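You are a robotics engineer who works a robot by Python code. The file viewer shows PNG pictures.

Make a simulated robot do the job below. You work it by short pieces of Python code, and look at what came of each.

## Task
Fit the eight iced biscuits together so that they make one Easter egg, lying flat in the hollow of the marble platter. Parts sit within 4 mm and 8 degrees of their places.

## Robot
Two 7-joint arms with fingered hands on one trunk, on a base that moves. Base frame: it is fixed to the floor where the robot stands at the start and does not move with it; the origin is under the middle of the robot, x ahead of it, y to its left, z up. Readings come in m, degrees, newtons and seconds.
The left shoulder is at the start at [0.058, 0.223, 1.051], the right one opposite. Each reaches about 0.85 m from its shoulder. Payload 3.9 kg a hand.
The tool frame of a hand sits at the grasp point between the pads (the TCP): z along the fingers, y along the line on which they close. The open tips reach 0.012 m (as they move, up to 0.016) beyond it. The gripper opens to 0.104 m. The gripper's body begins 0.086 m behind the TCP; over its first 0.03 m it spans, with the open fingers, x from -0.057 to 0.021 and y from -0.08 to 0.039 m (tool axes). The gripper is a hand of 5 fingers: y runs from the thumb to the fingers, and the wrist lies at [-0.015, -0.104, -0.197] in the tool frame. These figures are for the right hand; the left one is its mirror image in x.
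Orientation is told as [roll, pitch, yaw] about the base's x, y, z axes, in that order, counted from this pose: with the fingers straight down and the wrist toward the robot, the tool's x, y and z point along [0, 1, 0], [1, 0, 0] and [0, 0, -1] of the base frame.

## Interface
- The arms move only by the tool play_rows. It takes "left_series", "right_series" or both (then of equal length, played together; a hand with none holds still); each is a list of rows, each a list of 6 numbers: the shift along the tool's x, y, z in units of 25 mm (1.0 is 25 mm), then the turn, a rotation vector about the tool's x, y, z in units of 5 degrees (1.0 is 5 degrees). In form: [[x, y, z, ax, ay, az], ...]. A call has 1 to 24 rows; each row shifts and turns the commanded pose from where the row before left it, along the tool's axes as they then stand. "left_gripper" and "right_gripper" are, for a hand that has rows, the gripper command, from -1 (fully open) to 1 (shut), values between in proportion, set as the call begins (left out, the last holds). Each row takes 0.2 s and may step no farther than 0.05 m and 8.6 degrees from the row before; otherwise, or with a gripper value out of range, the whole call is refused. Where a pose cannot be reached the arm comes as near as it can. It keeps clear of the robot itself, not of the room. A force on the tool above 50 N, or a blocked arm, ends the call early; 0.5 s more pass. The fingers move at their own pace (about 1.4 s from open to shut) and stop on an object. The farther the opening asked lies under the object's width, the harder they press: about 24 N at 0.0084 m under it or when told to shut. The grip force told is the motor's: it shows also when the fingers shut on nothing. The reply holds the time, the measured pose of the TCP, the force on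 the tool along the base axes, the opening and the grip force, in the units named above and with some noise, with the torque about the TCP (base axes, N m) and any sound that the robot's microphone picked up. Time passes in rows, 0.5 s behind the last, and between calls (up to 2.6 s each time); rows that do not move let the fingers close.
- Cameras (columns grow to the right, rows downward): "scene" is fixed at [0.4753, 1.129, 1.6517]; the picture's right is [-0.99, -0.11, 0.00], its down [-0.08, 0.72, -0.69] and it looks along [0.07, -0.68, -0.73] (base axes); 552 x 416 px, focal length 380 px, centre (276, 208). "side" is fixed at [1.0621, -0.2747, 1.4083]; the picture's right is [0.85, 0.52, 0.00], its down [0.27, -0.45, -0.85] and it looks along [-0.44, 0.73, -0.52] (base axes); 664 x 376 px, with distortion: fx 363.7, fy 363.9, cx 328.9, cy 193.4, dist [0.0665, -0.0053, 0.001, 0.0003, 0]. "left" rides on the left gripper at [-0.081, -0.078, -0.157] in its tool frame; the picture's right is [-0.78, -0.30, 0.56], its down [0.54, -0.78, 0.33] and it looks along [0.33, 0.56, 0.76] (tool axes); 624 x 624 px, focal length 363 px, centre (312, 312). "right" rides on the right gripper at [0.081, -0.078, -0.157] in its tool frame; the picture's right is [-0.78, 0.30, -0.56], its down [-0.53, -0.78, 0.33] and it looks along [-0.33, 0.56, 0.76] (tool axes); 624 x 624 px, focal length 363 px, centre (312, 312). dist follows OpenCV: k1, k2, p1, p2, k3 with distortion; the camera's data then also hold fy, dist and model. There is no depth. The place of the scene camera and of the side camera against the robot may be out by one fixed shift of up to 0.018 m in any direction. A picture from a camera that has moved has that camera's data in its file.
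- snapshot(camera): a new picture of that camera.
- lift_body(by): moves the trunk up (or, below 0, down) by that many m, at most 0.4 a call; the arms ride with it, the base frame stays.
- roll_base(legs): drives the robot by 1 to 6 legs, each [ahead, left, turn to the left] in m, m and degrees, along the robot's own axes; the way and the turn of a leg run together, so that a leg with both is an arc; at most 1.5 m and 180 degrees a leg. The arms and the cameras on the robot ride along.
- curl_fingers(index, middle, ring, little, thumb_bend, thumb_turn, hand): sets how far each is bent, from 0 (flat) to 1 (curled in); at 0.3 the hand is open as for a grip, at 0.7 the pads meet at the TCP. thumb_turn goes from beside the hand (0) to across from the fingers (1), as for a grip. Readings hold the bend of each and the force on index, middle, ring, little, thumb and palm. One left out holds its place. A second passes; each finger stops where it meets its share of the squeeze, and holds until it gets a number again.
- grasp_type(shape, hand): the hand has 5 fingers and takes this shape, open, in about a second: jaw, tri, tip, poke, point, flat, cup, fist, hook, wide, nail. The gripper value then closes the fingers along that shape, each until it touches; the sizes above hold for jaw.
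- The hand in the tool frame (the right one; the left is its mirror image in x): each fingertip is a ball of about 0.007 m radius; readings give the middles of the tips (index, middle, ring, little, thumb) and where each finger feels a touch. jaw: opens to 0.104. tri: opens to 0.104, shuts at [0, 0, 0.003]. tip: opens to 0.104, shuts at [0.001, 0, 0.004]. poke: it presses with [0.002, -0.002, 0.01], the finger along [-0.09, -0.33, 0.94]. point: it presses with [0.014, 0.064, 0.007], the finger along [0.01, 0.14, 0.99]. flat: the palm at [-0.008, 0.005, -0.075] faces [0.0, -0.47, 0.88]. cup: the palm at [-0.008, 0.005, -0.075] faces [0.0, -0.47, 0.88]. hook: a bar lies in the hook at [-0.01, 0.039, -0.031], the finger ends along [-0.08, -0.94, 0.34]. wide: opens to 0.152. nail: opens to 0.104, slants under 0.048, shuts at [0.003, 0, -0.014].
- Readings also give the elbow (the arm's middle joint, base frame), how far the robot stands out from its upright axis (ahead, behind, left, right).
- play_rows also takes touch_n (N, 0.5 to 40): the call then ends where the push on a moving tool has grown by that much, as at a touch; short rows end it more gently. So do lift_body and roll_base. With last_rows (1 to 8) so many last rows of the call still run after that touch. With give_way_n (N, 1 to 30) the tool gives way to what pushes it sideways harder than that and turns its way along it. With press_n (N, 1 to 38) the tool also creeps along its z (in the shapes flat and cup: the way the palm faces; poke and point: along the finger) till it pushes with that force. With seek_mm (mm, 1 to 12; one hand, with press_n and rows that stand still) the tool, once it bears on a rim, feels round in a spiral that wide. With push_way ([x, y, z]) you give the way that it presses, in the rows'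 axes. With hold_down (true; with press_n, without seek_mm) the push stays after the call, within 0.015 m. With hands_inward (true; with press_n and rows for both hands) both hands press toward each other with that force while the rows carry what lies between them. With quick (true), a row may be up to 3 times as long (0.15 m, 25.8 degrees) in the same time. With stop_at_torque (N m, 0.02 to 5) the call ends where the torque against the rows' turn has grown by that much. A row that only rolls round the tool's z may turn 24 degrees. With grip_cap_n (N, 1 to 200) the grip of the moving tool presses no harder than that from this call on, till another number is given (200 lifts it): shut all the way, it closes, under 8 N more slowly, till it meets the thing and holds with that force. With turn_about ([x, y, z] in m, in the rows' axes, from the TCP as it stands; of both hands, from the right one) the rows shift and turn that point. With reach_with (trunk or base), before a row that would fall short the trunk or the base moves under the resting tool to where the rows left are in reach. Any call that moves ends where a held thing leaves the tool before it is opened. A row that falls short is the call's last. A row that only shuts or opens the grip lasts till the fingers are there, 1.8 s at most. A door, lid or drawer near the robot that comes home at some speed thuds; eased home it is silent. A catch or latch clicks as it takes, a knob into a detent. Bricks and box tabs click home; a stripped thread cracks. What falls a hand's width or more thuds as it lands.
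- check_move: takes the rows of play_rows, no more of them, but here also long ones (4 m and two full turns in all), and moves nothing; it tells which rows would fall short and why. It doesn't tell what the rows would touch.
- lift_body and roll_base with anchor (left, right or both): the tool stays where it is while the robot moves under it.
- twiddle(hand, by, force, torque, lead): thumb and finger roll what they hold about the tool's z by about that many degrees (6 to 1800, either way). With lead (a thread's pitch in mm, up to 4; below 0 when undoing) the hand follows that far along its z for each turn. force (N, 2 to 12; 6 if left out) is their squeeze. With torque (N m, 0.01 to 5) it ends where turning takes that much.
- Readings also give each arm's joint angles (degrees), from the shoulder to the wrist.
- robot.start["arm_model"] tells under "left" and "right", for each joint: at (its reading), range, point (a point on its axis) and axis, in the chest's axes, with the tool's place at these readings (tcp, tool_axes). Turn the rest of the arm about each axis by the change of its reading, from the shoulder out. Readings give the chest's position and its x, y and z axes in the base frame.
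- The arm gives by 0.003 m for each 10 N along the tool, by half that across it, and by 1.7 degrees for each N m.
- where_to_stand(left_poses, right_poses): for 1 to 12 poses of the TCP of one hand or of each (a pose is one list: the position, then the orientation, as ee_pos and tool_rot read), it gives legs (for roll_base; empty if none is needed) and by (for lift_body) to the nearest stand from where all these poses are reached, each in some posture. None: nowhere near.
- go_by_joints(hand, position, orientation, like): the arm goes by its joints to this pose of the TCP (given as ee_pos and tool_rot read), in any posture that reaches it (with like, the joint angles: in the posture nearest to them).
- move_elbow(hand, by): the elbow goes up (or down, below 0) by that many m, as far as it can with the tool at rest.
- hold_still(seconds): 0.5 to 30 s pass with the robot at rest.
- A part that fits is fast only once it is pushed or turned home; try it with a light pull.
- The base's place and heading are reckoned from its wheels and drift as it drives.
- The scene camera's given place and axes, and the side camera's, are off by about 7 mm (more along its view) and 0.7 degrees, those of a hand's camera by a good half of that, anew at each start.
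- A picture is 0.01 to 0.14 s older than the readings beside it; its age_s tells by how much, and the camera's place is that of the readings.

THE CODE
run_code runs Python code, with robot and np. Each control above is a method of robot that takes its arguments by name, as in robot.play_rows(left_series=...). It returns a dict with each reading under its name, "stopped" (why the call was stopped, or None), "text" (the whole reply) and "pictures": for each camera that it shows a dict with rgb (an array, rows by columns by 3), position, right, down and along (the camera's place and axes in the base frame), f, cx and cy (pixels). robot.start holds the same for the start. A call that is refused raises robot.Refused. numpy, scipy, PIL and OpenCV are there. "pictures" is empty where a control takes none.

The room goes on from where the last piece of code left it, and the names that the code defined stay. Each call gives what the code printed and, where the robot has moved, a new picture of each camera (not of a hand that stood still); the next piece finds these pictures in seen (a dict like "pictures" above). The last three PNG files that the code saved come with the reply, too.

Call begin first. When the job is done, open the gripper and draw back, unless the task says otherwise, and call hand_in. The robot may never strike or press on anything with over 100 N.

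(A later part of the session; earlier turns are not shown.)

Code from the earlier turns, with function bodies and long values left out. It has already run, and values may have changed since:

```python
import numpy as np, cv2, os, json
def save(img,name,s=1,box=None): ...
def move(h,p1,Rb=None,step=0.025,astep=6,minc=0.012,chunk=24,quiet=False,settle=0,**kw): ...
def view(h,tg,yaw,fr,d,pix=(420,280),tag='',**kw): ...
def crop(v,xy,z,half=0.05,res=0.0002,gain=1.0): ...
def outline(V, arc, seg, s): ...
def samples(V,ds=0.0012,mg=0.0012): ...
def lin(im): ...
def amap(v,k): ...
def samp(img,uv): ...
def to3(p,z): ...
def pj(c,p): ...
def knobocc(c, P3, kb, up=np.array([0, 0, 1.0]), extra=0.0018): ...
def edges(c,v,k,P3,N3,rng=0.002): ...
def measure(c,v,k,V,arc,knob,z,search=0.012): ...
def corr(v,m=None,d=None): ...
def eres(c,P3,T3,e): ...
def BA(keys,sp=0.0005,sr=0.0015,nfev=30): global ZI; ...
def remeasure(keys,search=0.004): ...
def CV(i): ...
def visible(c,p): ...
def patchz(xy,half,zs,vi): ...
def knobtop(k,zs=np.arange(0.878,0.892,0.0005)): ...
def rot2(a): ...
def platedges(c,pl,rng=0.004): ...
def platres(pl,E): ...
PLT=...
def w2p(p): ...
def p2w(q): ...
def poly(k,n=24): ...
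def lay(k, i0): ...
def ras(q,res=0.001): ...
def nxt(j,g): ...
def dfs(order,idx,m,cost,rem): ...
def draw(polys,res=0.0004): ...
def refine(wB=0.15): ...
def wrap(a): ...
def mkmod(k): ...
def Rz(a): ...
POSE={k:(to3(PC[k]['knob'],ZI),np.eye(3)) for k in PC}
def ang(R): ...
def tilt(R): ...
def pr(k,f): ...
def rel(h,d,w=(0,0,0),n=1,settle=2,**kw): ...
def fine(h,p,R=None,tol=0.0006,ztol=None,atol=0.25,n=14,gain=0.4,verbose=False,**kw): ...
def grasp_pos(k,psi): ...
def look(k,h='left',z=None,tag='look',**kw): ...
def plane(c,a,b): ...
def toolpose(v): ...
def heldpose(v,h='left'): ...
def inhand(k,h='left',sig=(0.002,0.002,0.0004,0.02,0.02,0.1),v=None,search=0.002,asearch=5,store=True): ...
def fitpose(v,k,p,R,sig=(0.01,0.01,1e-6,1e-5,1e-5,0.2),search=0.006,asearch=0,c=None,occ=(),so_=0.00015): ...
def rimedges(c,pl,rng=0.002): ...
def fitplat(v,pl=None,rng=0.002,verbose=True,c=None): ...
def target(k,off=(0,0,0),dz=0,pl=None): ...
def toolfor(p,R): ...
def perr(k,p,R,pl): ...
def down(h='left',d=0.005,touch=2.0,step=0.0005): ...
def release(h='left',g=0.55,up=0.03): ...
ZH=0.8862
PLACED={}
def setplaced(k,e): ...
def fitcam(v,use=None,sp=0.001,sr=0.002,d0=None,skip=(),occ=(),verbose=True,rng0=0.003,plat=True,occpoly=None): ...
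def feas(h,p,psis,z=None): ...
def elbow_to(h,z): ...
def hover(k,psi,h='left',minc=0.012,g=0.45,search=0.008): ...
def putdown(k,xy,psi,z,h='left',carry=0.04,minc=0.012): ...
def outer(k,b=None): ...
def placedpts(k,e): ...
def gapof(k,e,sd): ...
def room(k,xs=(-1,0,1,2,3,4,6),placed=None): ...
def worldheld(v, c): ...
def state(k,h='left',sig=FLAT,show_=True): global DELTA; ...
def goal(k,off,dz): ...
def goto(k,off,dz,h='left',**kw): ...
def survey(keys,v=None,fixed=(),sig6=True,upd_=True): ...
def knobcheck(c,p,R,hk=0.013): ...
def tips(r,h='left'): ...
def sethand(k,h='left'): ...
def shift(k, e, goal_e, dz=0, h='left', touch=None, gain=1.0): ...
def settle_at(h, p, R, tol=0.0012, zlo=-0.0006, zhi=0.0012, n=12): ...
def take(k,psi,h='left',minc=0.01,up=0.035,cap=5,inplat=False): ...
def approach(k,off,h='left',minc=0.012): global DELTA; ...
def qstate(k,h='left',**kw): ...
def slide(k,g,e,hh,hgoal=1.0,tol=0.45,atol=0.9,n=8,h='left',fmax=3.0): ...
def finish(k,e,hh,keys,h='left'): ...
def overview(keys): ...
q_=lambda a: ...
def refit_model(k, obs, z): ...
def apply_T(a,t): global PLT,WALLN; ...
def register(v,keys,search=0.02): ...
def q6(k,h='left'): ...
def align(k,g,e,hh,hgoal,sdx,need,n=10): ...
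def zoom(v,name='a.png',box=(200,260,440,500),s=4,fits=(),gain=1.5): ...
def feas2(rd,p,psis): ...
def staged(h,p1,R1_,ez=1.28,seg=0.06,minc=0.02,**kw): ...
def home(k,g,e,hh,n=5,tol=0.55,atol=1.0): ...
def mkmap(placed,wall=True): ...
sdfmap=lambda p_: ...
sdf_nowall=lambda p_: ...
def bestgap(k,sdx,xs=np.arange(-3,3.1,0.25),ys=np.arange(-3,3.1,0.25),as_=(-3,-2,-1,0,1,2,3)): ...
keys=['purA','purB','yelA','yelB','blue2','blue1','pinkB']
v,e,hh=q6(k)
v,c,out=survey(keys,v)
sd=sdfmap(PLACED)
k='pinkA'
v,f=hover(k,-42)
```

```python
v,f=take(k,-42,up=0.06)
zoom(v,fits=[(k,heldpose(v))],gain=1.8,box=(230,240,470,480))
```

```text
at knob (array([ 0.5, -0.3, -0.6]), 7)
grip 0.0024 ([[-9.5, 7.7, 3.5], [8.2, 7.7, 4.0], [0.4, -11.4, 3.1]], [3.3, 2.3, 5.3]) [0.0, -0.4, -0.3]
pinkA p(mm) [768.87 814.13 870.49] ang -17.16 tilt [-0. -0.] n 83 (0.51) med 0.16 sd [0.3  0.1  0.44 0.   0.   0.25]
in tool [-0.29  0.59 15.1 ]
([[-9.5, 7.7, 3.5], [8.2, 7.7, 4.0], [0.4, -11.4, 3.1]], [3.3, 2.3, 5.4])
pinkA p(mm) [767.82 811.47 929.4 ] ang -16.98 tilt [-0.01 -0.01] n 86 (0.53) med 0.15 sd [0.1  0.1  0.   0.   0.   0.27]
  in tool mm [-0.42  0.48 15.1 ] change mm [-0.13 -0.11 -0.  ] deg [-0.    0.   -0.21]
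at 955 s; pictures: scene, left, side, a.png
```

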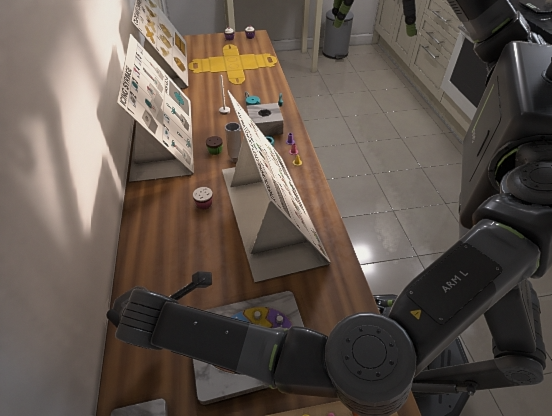

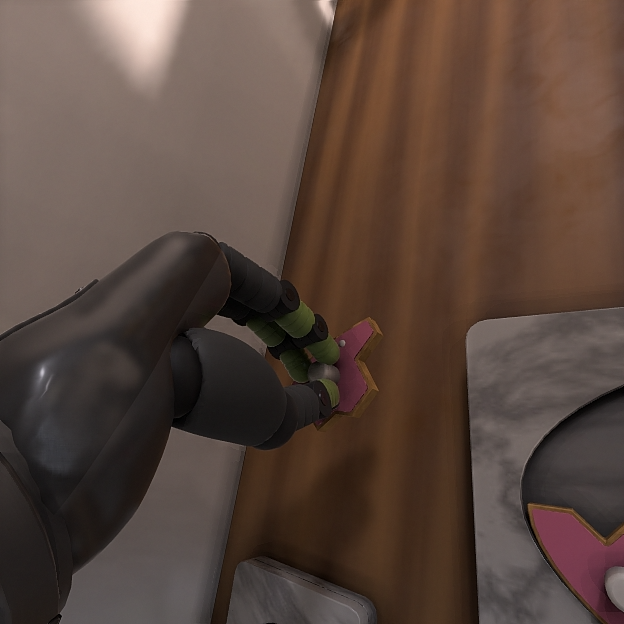

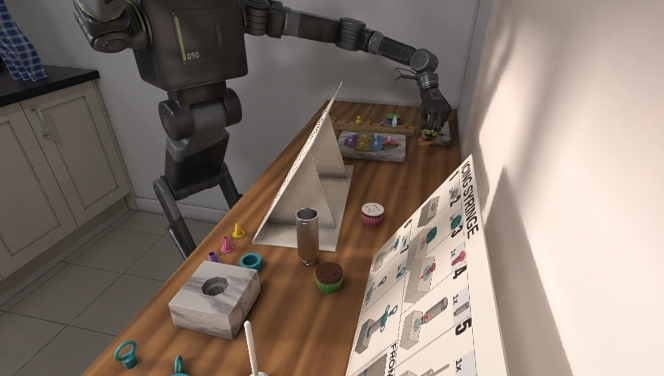

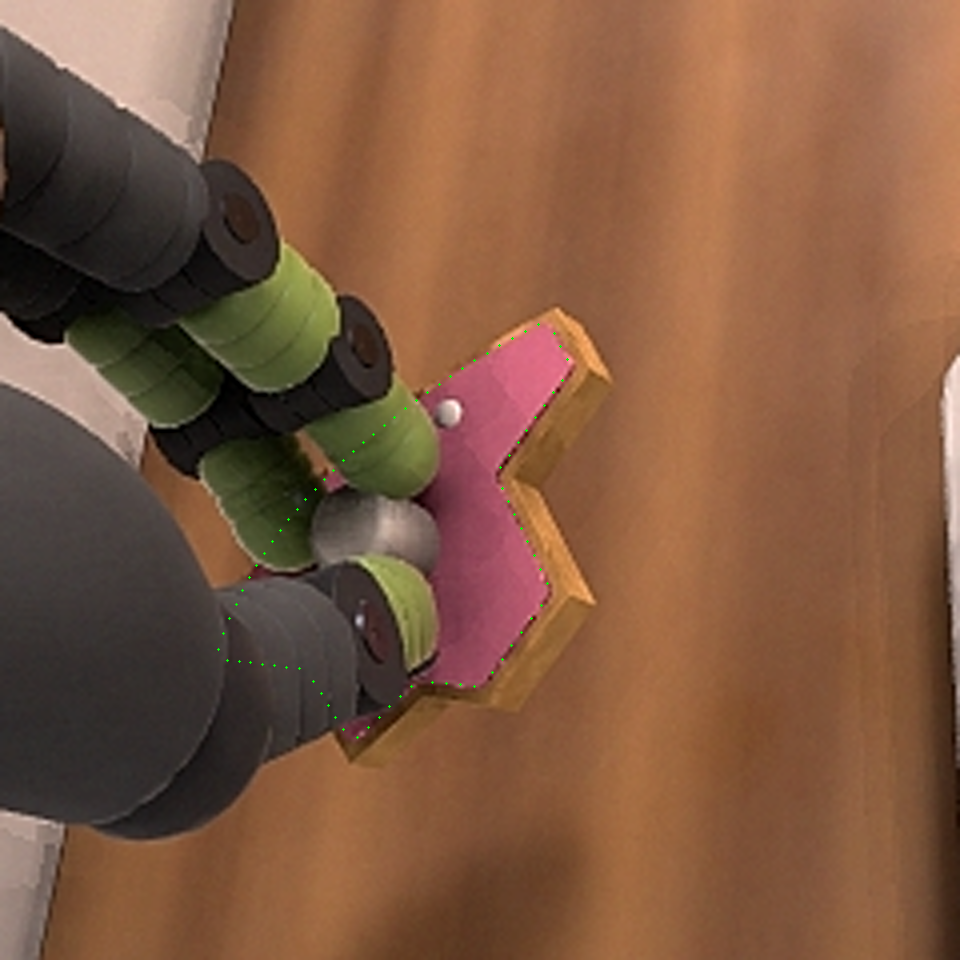

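```python
g1=np.array([-0.5,0.6,1.0])
r=move('left',[0.70,0.81,0.95],chunk=6)
v,e,hh=approach(k,g1); v,e,hh=q6(k)
e,hh,ok=align(k,g1,e,hh,10.2,sd,0.4);print(ok)
zoom(v,fits=[(k,heldpose(v))],gain=1.8,box=(230,240,470,480))
```

```text
left pos [0.6979, 0.8103, 0.9487] rot [-0.1, -0.1, -41.9] F [-0.8, 0.5, 0.1] w 0.0025 q [65.6, 71.3, -77.8, 82.4, 98.5, -43.0, -24.5] elb [0.3546, 0.9995, 1.2136] clr (0.101, 'wall', 5) chest [0.0755, 0.5271, 1.2604]
left pos [0.6516, 0.7999, 0.933] rot [0.0, -0.4, -38.4] F [0.5, -0.5, -0.4] w 0.0045 q [62.2, 77.5, -80.3, 95.7, 87.2, -36.1, -8.4] elb [0.3246, 1.0168, 1.2236] clr (0.114, 'sign_b', 8) chest [0.0732, 0.5277, 1.2608]
pinkA p(mm) [646.97 799.91 898.02] ang -16.41 tilt [-0.01 -0.08] n 83 (0.51) med 0.22 sd [0.11 0.11 0.   0.   0.   0.28]
  in tool mm [-0.2   0.41 15.1 ] change mm [ 0.22 -0.07 -0.  ] deg [ 0.   -0.01  2.99]
cam d mm [ 1.09 -0.69  0.84] deg [-0.01 -0.05  0.07] [80, 0, ('purA', 51), ('purB', 80), ('yelA', 159), ('yelB', 166), ('blue2', 183), ('blue1', 186), ('pinkB', 122)] med px 0.19
  ERR [-0.94  1.45 -2.14] height 12.76 F [-0.6, -0.8, -0.3] [4.3, 2.3, 0.1, 0.1, 4.9]
  ERR [-0.93  1.71 -0.67] h 12.9 tilt [ 0.6 -2.1] gapN -0.71 gapW 1.05 F [0.2, -0.4, 0.0]
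  ERR [-0.2   1.18  0.49] h 11.3 tilt [ 1.  -2.2] gapN 0.74 gapW 0.70 F [-0.3, 0.2, -0.3]
True
at 963 s; pictures: scene, left, side, a.png
```

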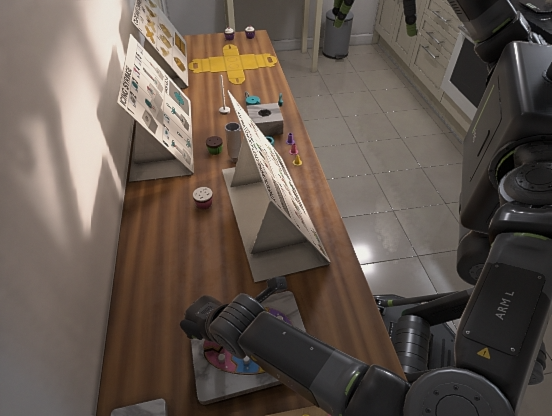

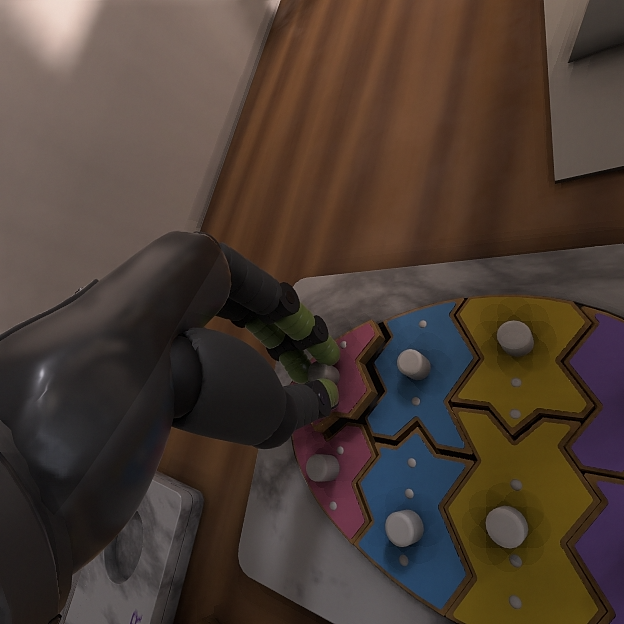

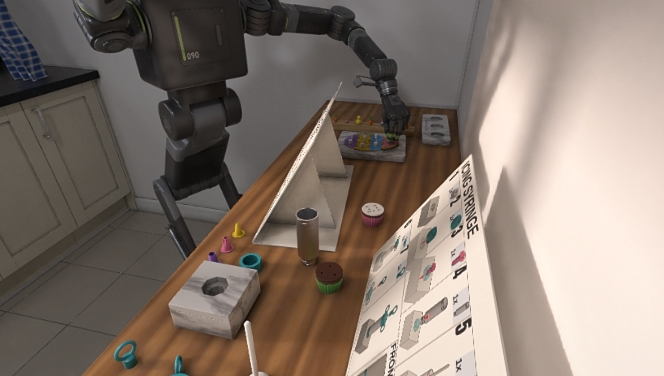

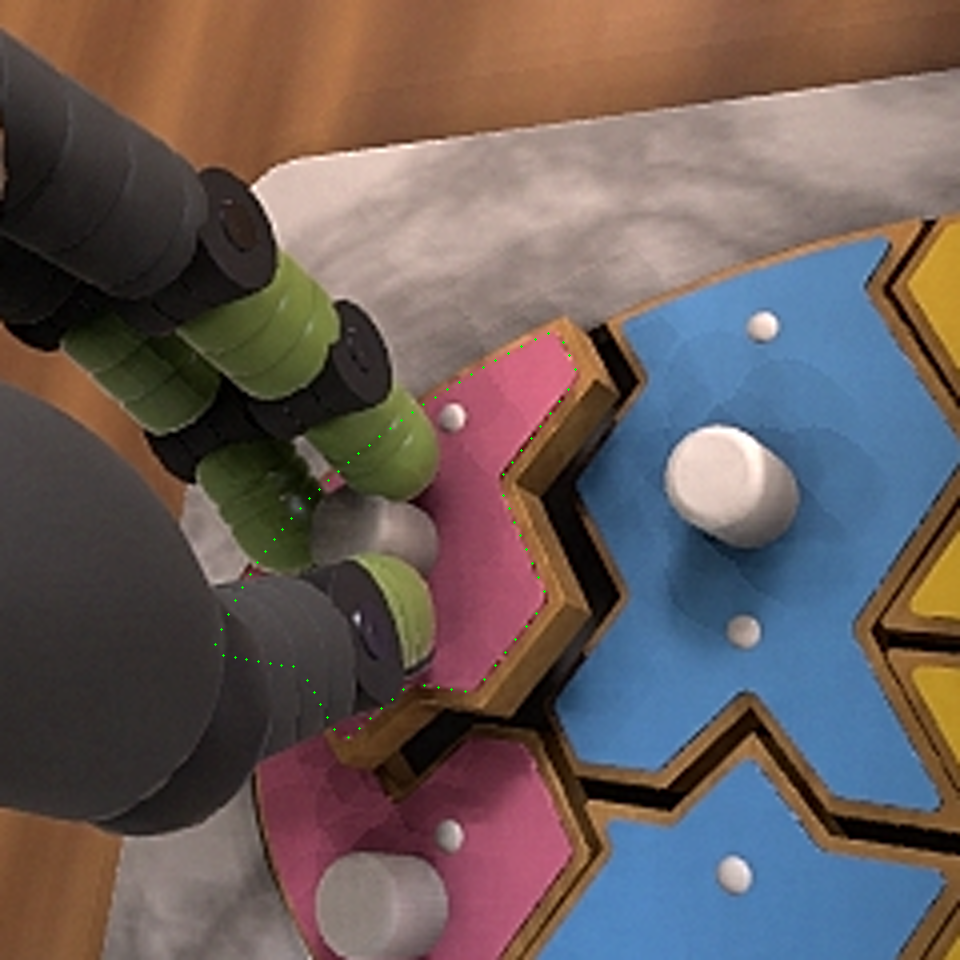

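```python
shift(k,e,e+(g1-e)*0.4,dz=6.5-hh,touch=2); v,e,hh=q6(k)
zoom(v,fits=[(k,heldpose(v))],gain=1.8,box=(230,240,470,480))
```

```text
ERR [-0.39  0.97  0.63] h 6.8 tilt [ 1.3 -3.6] gapN 0.73 gapW 0.93 F [0.2, -0.5, -0.1]
at 965 s; pictures: scene, left, side, a.png
```

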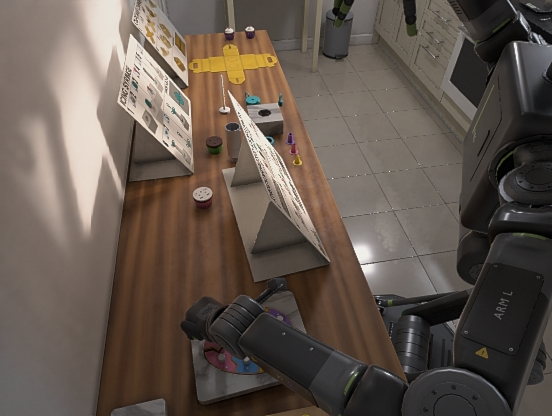

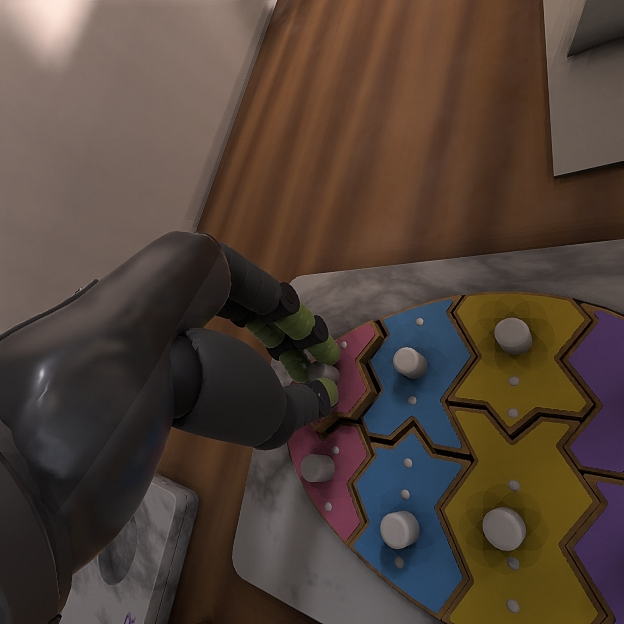

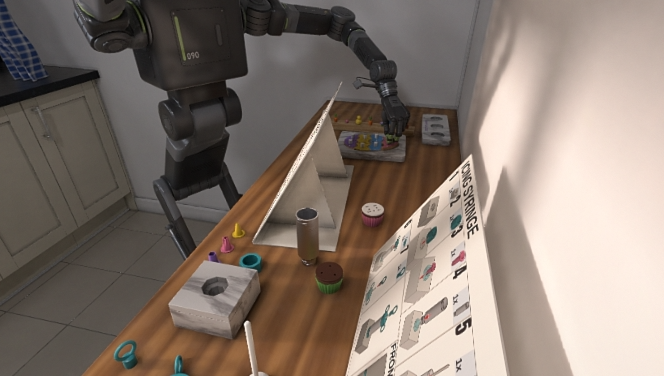

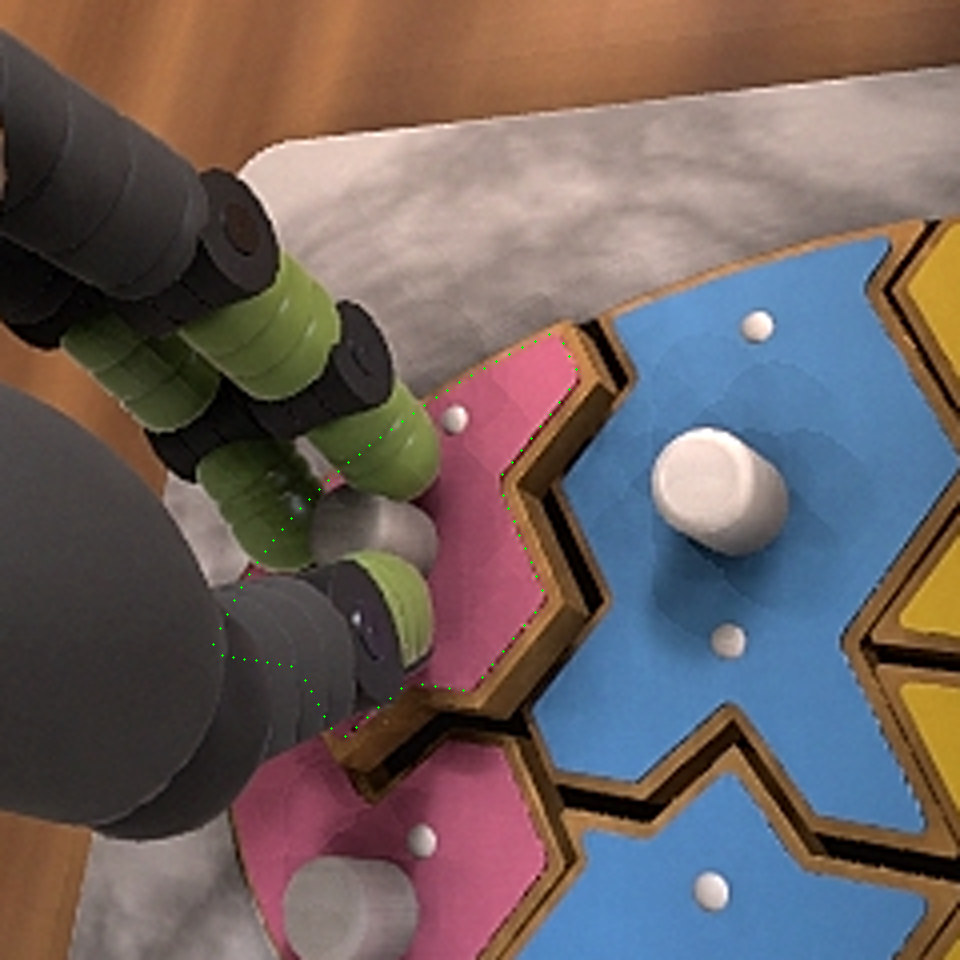

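```python
shift(k,e,e+(g1-e)*0.4,dz=3.0-hh,touch=2); v,e,hh=q6(k)
zoom(v,fits=[(k,heldpose(v))],gain=1.8,box=(230,240,470,480))
```

```text
ERR [-1.01  1.67  3.77] h 2.3 tilt [ 0.3 -3. ] gapN -0.41 gapW 0.85 F [-0.2, 0.9, -0.7]
at 968 s; pictures: scene, left, side, a.png
```

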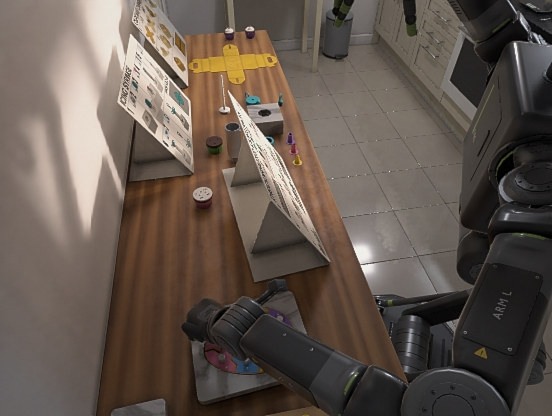

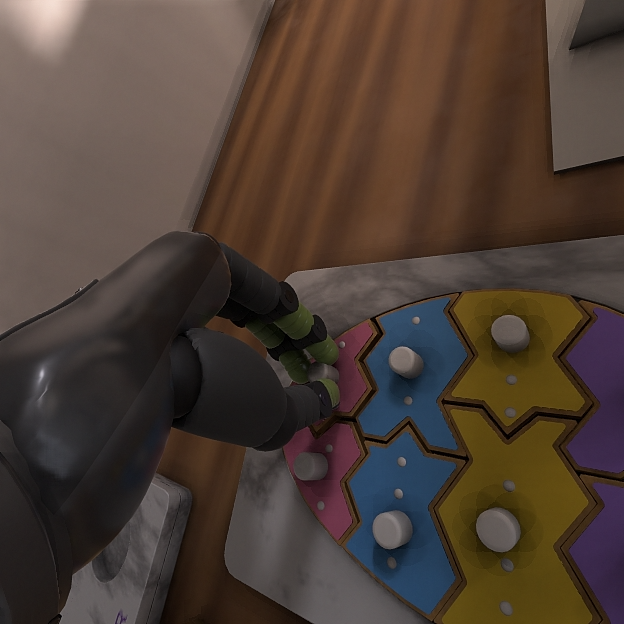

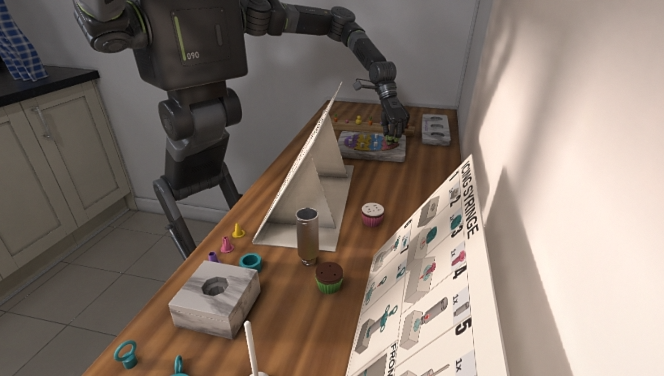

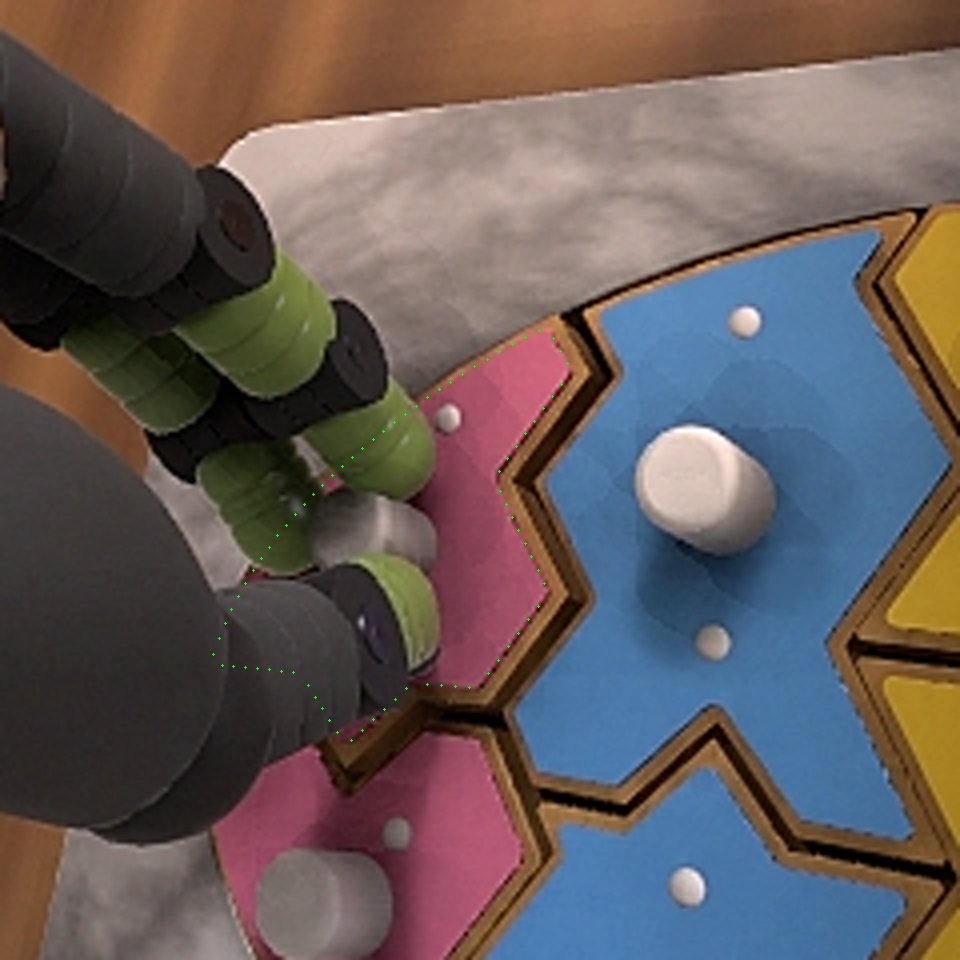

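```python
e,hh=home(k,(-0.4,0.3,0.5),e,hh,n=4,tol=0.6,atol=1.5)
zoom(v,fits=[(k,heldpose(v))],gain=1.8,box=(230,240,470,480),name=None);None
```

```text
ERR [-0.29  0.32 -0.27] h 1.4 tilt [-0.2 -3.9] gapN 0.84 gapW 0.53 F [0.0, 1.0, -0.2]
at 970 s; pictures: scene, side
```

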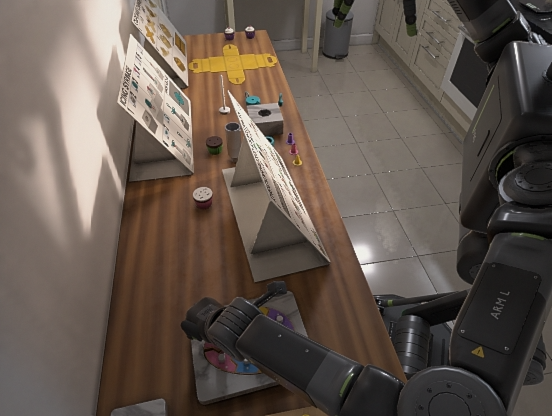

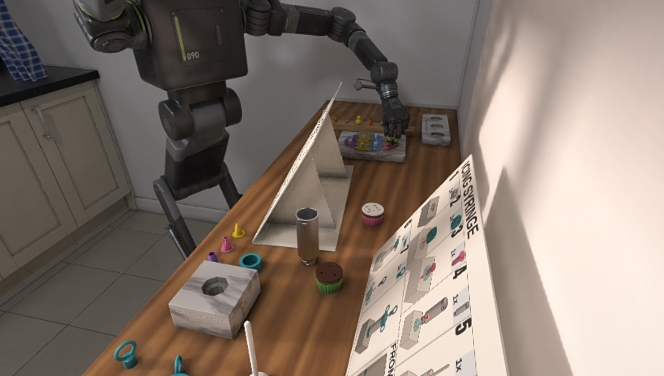

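```python
keys=['purA','purB','yelA','yelB','blue2','blue1','pinkB','pinkA']
down('left',d=0.0016,touch=1.5,step=0.0004)
v,e,hh=q6(k)
POSE[k]=target(k,e,0,PLT);release('left')
v=view('left',np.r_[p2w([0.01,0]),ZH],-40,1.0,0.25,(440,230))
v,c,out=survey(keys,v)
save(crop(c,PLT[:2],ZH,0.105,0.0002,2.0),'a.png')
```

```text
down: None [0.65, 0.7985, 0.9007] [-0.7, 0.5, -0.7]
  ERR [ 0.51  0.46 -0.43] h -0.0 tilt [ 1.  -2.1] gapN 1.08 gapW -0.42 F [0.6, 0.0, 0.0]
open 0.0228 [0.0, 0.1, 0.1, 0.1, 0.0, 0.1] [-0.6, 0.0, -0.8]
left pos [0.6495, 0.7987, 0.9314] rot [0.1, -0.1, -39.4] F [0.2, 0.5, 0.2] w 0.0228 q [64.3, 77.3, -83.0, 95.7, 88.2, -35.9, -9.6] elb [0.3243, 1.0173, 1.2221] clr (0.114, 'sign_b', 8) chest [0.0734, 0.5277, 1.2608]
left pos [0.6324, 0.8877, 0.9674] rot [3.7, 35.5, -38.7] F [-0.1, -1.2, -0.7] w 0.0228 q [76.4, 67.3, -83.4, 79.1, 83.2, -80.8, -14.7] elb [0.3798, 0.9833, 1.2308] clr (0.083, 'stand', 5) chest [0.0756, 0.5272, 1.2605]
cam d mm [-0.16  0.53 -0.13] deg [0.02 0.04 0.03] [143, 0] med px 0.09
  purA err [-0.62  0.11  0.46] frac 0.76 med 0.07 | 6d: dz -0.3(1.0) tilt [-0.2 -0.1]
  purB err [-0.71  0.45 -0.59] frac 0.71 med 0.19 | 6d: dz -1.4(1.2) tilt [-0.1  2.1]
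  yelA err [-1.48 -0.16 -0.25] frac 0.82 med 0.11 | 6d: dz -0.6(1.4) tilt [ 1.1 -0.1]
  yelB err [-1.28  0.49 -0.01] frac 0.81 med 0.08 | 6d: dz 0.3(0.6) tilt [-0.2 -0.4]
 blue2 err [-1.93  0.32  0.21] frac 0.98 med 0.09 | 6d: dz 0.2(0.8) tilt [ 0.1 -0.3]
 blue1 err [-2.08  0.76  0.29] frac 0.98 med 0.16 | 6d: dz -0.4(1.2) tilt [2.5 3. ]
 pinkB err [-1.97  2.5   1.31] frac 0.99 med 0.11 | 6d: dz -1.4(1.1) tilt [-1.6 -2.7]
 pinkA err [-0.09  0.59 -1.57] frac 1.00 med 0.10 | 6d: dz 0.1(1.2) tilt [ 0.8 -1.5]
at 979 s; pictures: scene, left, side, a.png
```

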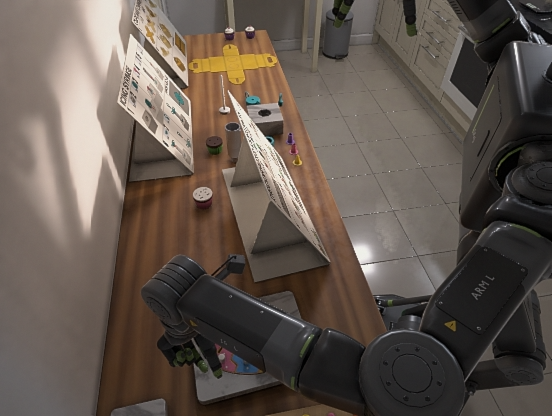

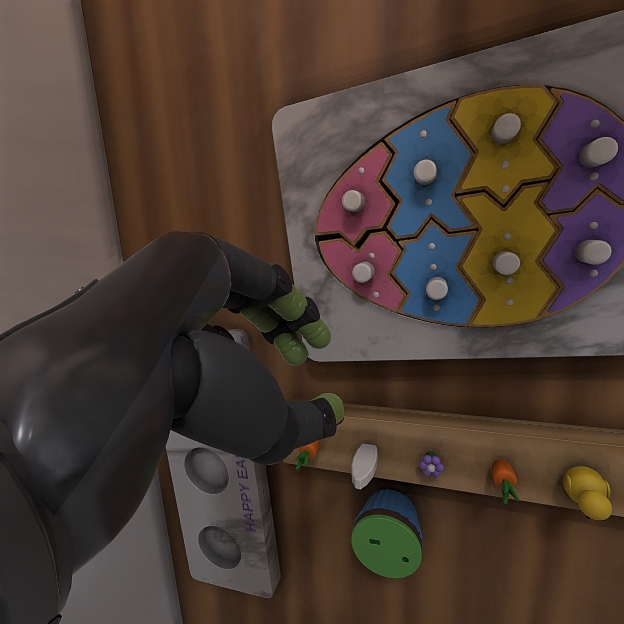

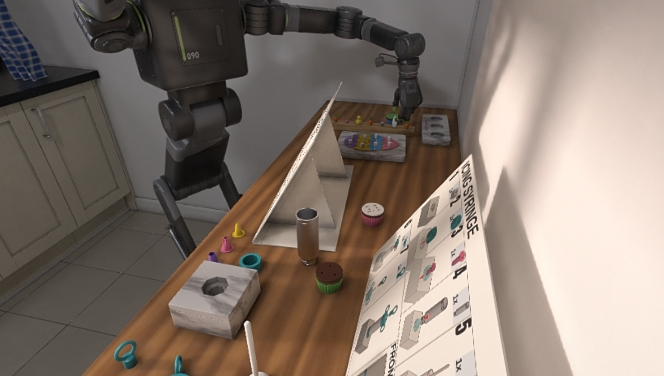

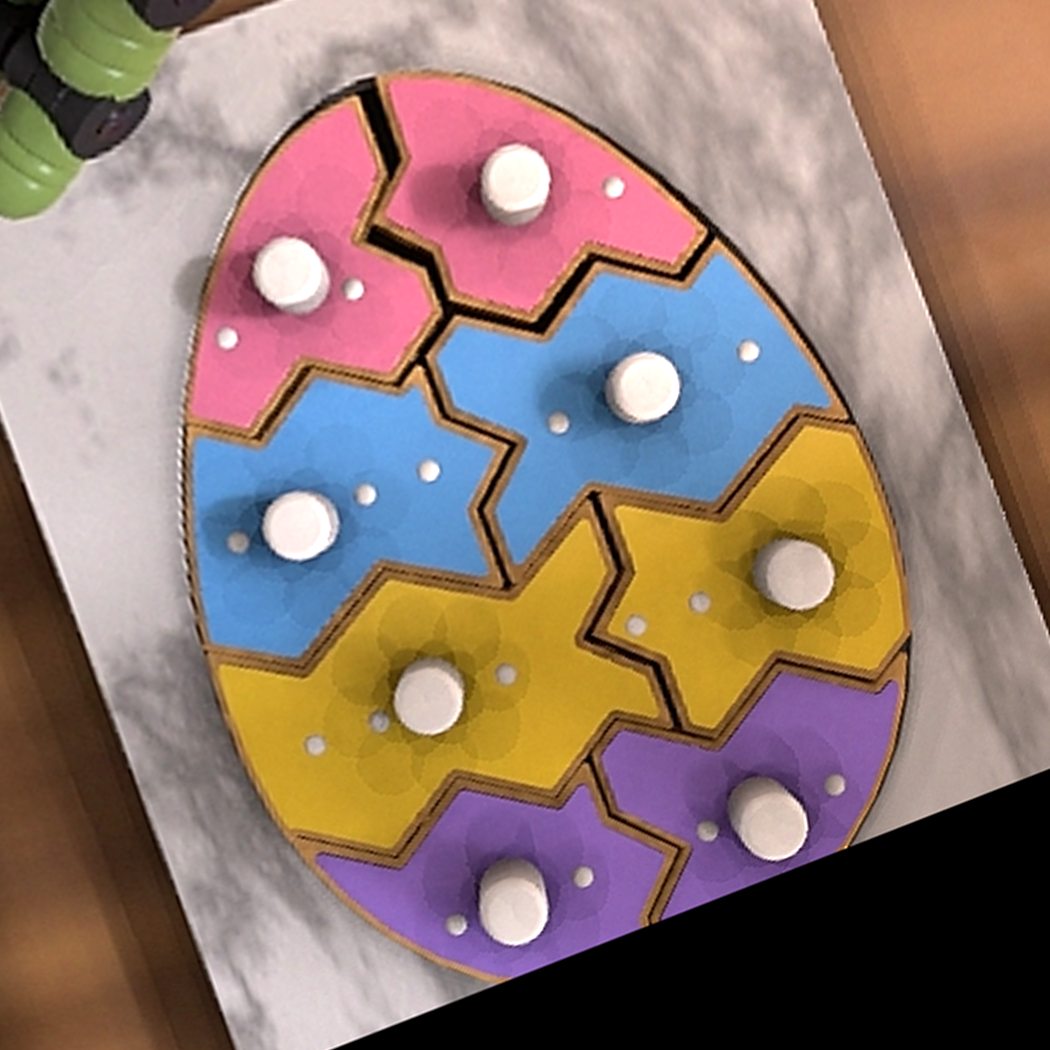

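```python
k='pinkB'
r=move('left',[0.63,0.845,0.955],[0,0,-42],chunk=6)
v,f=hover(k,-42,search=0.003)
print(POSE[k][0])
zoom(v,fits=[(k,POSE[k])],gain=1.8,box=(230,240,470,480))
```

```text
left pos [0.6304, 0.8446, 0.9533] rot [0.3, -0.2, -42.1] F [0.6, 0.7, 0.9] w 0.0228 q [67.7, 84.8, -84.5, 96.6, 100.7, -38.2, -24.4] elb [0.2918, 1.0374, 1.2396] clr (0.083, 'rack', 7) chest [0.0754, 0.5286, 1.2552]
left pos [0.627, 0.8432, 0.9565] rot [-0.3, 0.2, -42.2] F [-0.4, -0.6, -0.1] w 0.0266 q [68.0, 84.8, -84.2, 96.7, 100.8, -39.3, -24.0] elb [0.2943, 1.0347, 1.2407] clr (0.085, 'rack', 7) chest [0.0755, 0.5285, 1.2553]
pinkB p(mm) [631.71 842.2  886.2 ] ang -68.62 tilt [ 0. -0.] n 152 (0.89) med 0.12 sd [0.06 0.05 0.   0.   0.   0.13]
[0.6317 0.8422 0.8862]
at 983 s; pictures: scene, left, side, a.png
```

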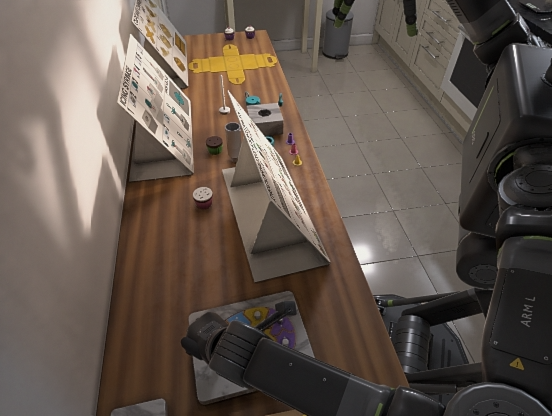

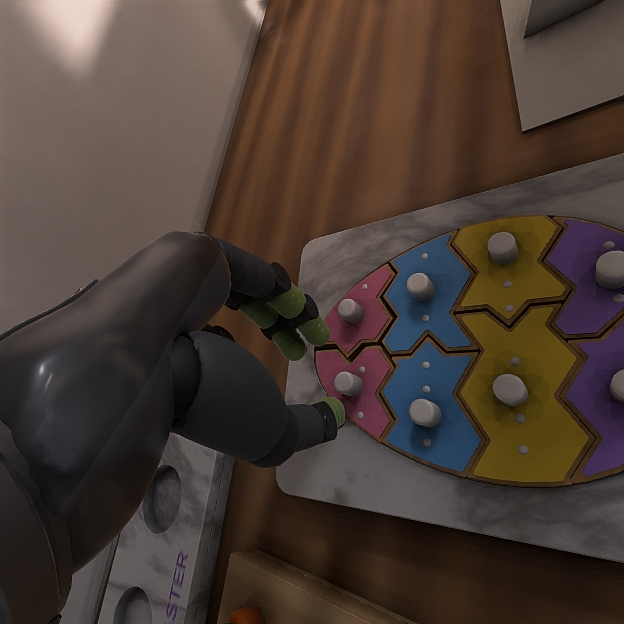

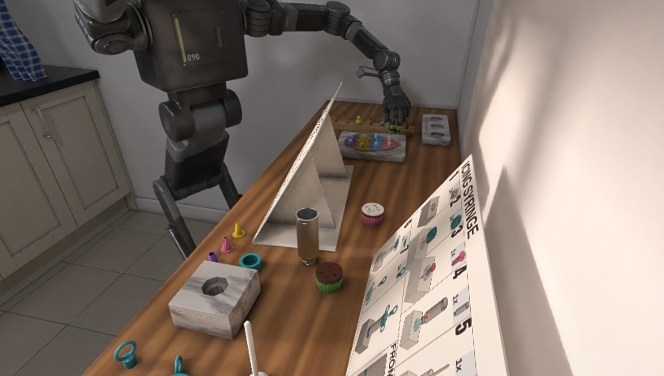

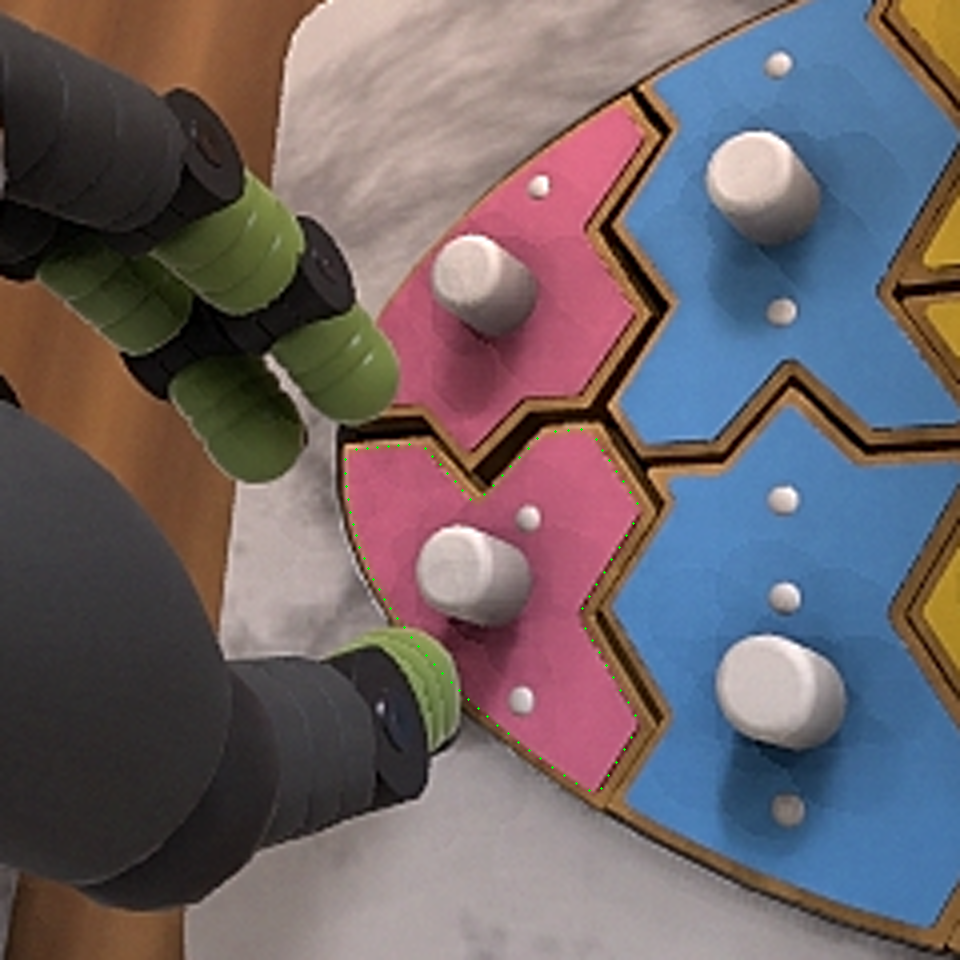

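```python
P2={a:b for a,b in PLACED.items() if a!=k};sdn=sdf_nowall(P2); sd=sdfmap(P2)
take(k,-42,up=0,inplat=True)
v,e,hh=q6(k)
zoom(v,fits=[(k,heldpose(v))],gain=1.8,box=(230,240,470,480))
```

```text
at knob (array([ 0.2, -0.5,  0.8]), 1)
grip 0.0029 ([[-9.2, 9.0, 5.0], [8.4, 10.0, 4.9], [0.8, -10.2, 2.4]], [1.6, 3.4, 4.2]) [0.5, 0.0, 0.6]
cam d mm [ 0.32  0.39 -0.28] deg [ 0.02  0.14 -0.07] [111, 0, ('purA', 82), ('purB', 102), ('yelA', 120), ('yelB', 191), ('blue2', 188), ('blue1', 185), ('pinkA', 91)] med px 0.26
pinkB p(mm) [631.75 841.94 886.17] ang -66.42 tilt [ 0. -0.] n 82 (0.48) med 0.09 sd [0.15 0.09 0.2  0.   0.   0.23]
in tool [ 0.76  1.61 14.34]
  ERR [-1.79  2.47  4.12] h -0.1 tilt [ 0.1 -1. ] gapN -1.02 gapW -0.07 F [0.7, -0.6, -0.2]
at 990 s; pictures: scene, left, side, a.png
```

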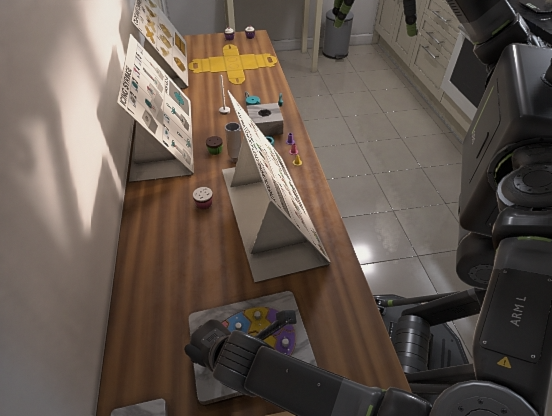

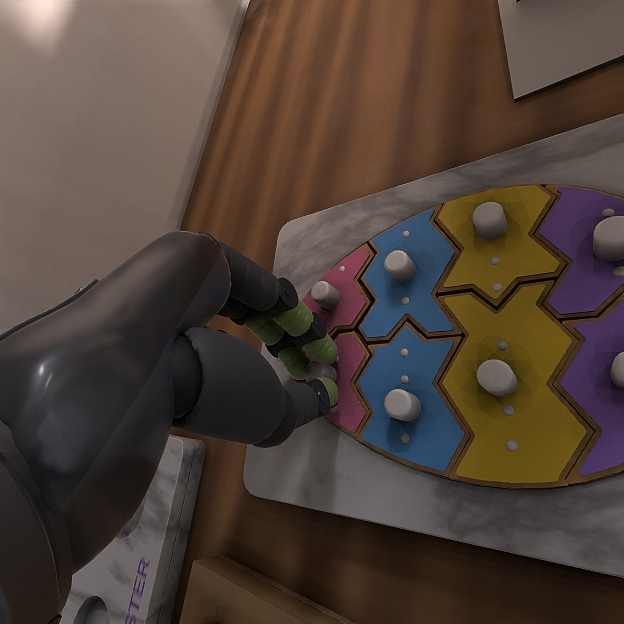

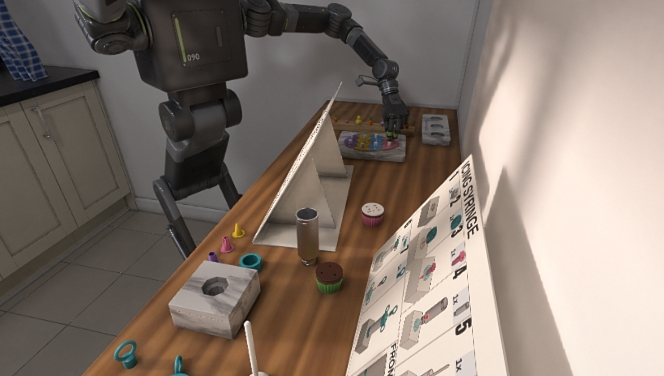

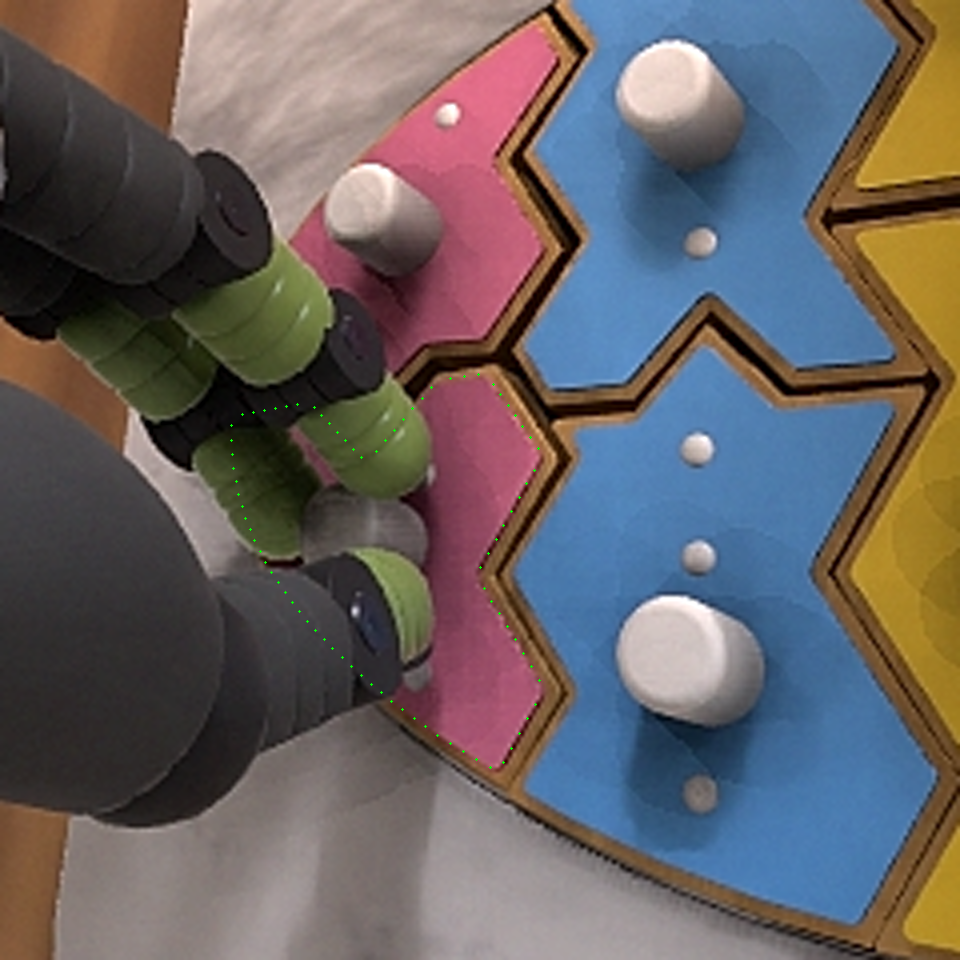

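```python
e,hh=home(k,(-0.5,0.5,0.0),e,hh,n=5,tol=0.7,atol=1.2)
```

```text
ERR [-0.72  1.18  1.51] h 0.8 tilt [ 1.6 -1.9] gapN 0.67 gapW 0.46 F [0.6, 0.2, -0.8]
  ERR [-0.07  0.6   0.18] h 0.1 tilt [ 1.3 -1.4] gapN 0.44 gapW 0.25 F [-0.1, -0.2, -0.1]
at 994 s; pictures: scene, left, side
```

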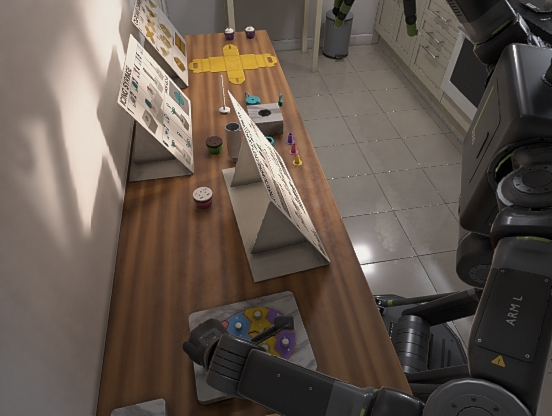

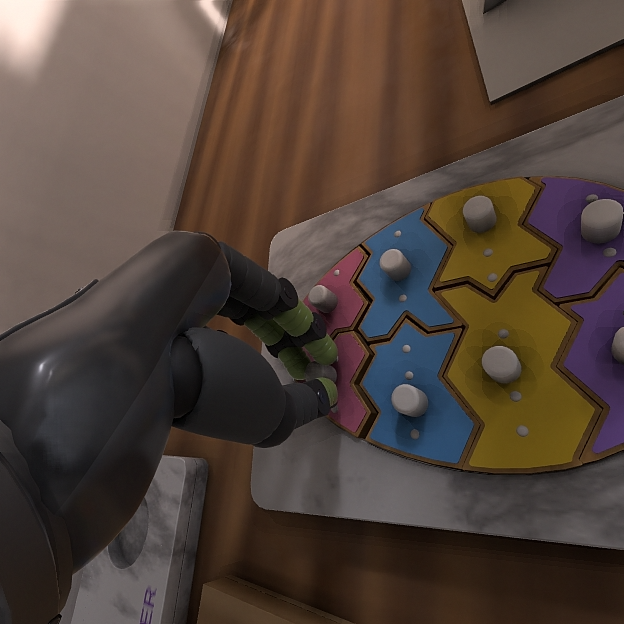

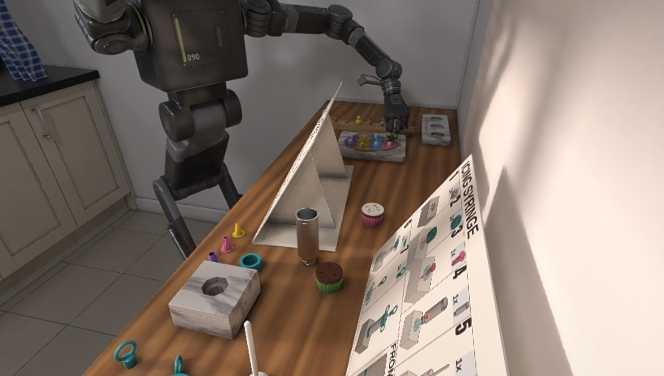

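```python
POSE[k]=target(k,e,0,PLT);release('left')
v=view('left',np.r_[p2w([0.01,0]),ZH],-40,1.0,0.25,(420,230))
v,c,out=survey(keys,v)
save(crop(c,PLT[:2],ZH,0.105,0.0002,2.0),'a.png')
```

```text
open 0.024 [0.1, 0.0, 0.0, 0.0, 0.0, 0.1] [-0.3, -0.1, -0.5]
left pos [0.6322, 0.8414, 0.9315] rot [-0.3, -0.2, -47.0] F [0.3, -0.3, -0.1] w 0.024 q [63.6, 82.0, -82.9, 92.2, 107.1, -38.0, -35.2] elb [0.304, 1.0293, 1.2272] clr (0.074, 'rack', 7) chest [0.0757, 0.5284, 1.2552]
left pos [0.6236, 0.885, 0.9665] rot [1.8, 37.1, -39.6] F [0.7, 0.0, -0.6] w 0.024 q [80.1, 67.5, -87.8, 79.5, 85.9, -82.0, -14.0] elb [0.3776, 0.9839, 1.2308] clr (0.083, 'stand', 5) chest [0.0764, 0.5277, 1.2547]
cam d mm [-0.13  0.53  0.27] deg [ 0.03  0.02 -0.03] [146, 0] med px 0.1
  purA err [-0.8  -0.28  0.96] frac 0.98 med 0.08 | 6d: dz 0.1(1.0) tilt [0.  0.1]
  purB err [-0.53  0.   -0.01] frac 0.99 med 0.15 | 6d: dz -0.8(0.9) tilt [0.6 1.7]
  yelA err [-1.41 -0.18 -0.29] frac 0.80 med 0.10 | 6d: dz -0.5(1.4) tilt [ 1.  -0.2]
  yelB err [-1.47  0.47  0.5 ] frac 0.80 med 0.08 | 6d: dz 0.2(0.6) tilt [-0.1 -0.5]
 blue2 err [-1.8   0.35  0.14] frac 0.98 med 0.08 | 6d: dz 0.2(0.8) tilt [ 0.3 -0.6]
 blue1 err [-2.31  0.85  1.27] frac 0.98 med 0.14 | 6d: dz -0.5(1.2) tilt [2.5 3.1]
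 pinkB err [-0.35  0.79 -0.73] frac 0.99 med 0.13 | 6d: dz -1.6(1.1) tilt [-1.3 -2.1]
 pinkA err [-0.06  0.63 -1.54] frac 1.00 med 0.08 | 6d: dz -0.1(1.2) tilt [ 0.6 -1.3]
at 1001 s; pictures: scene, left, side, a.png
```

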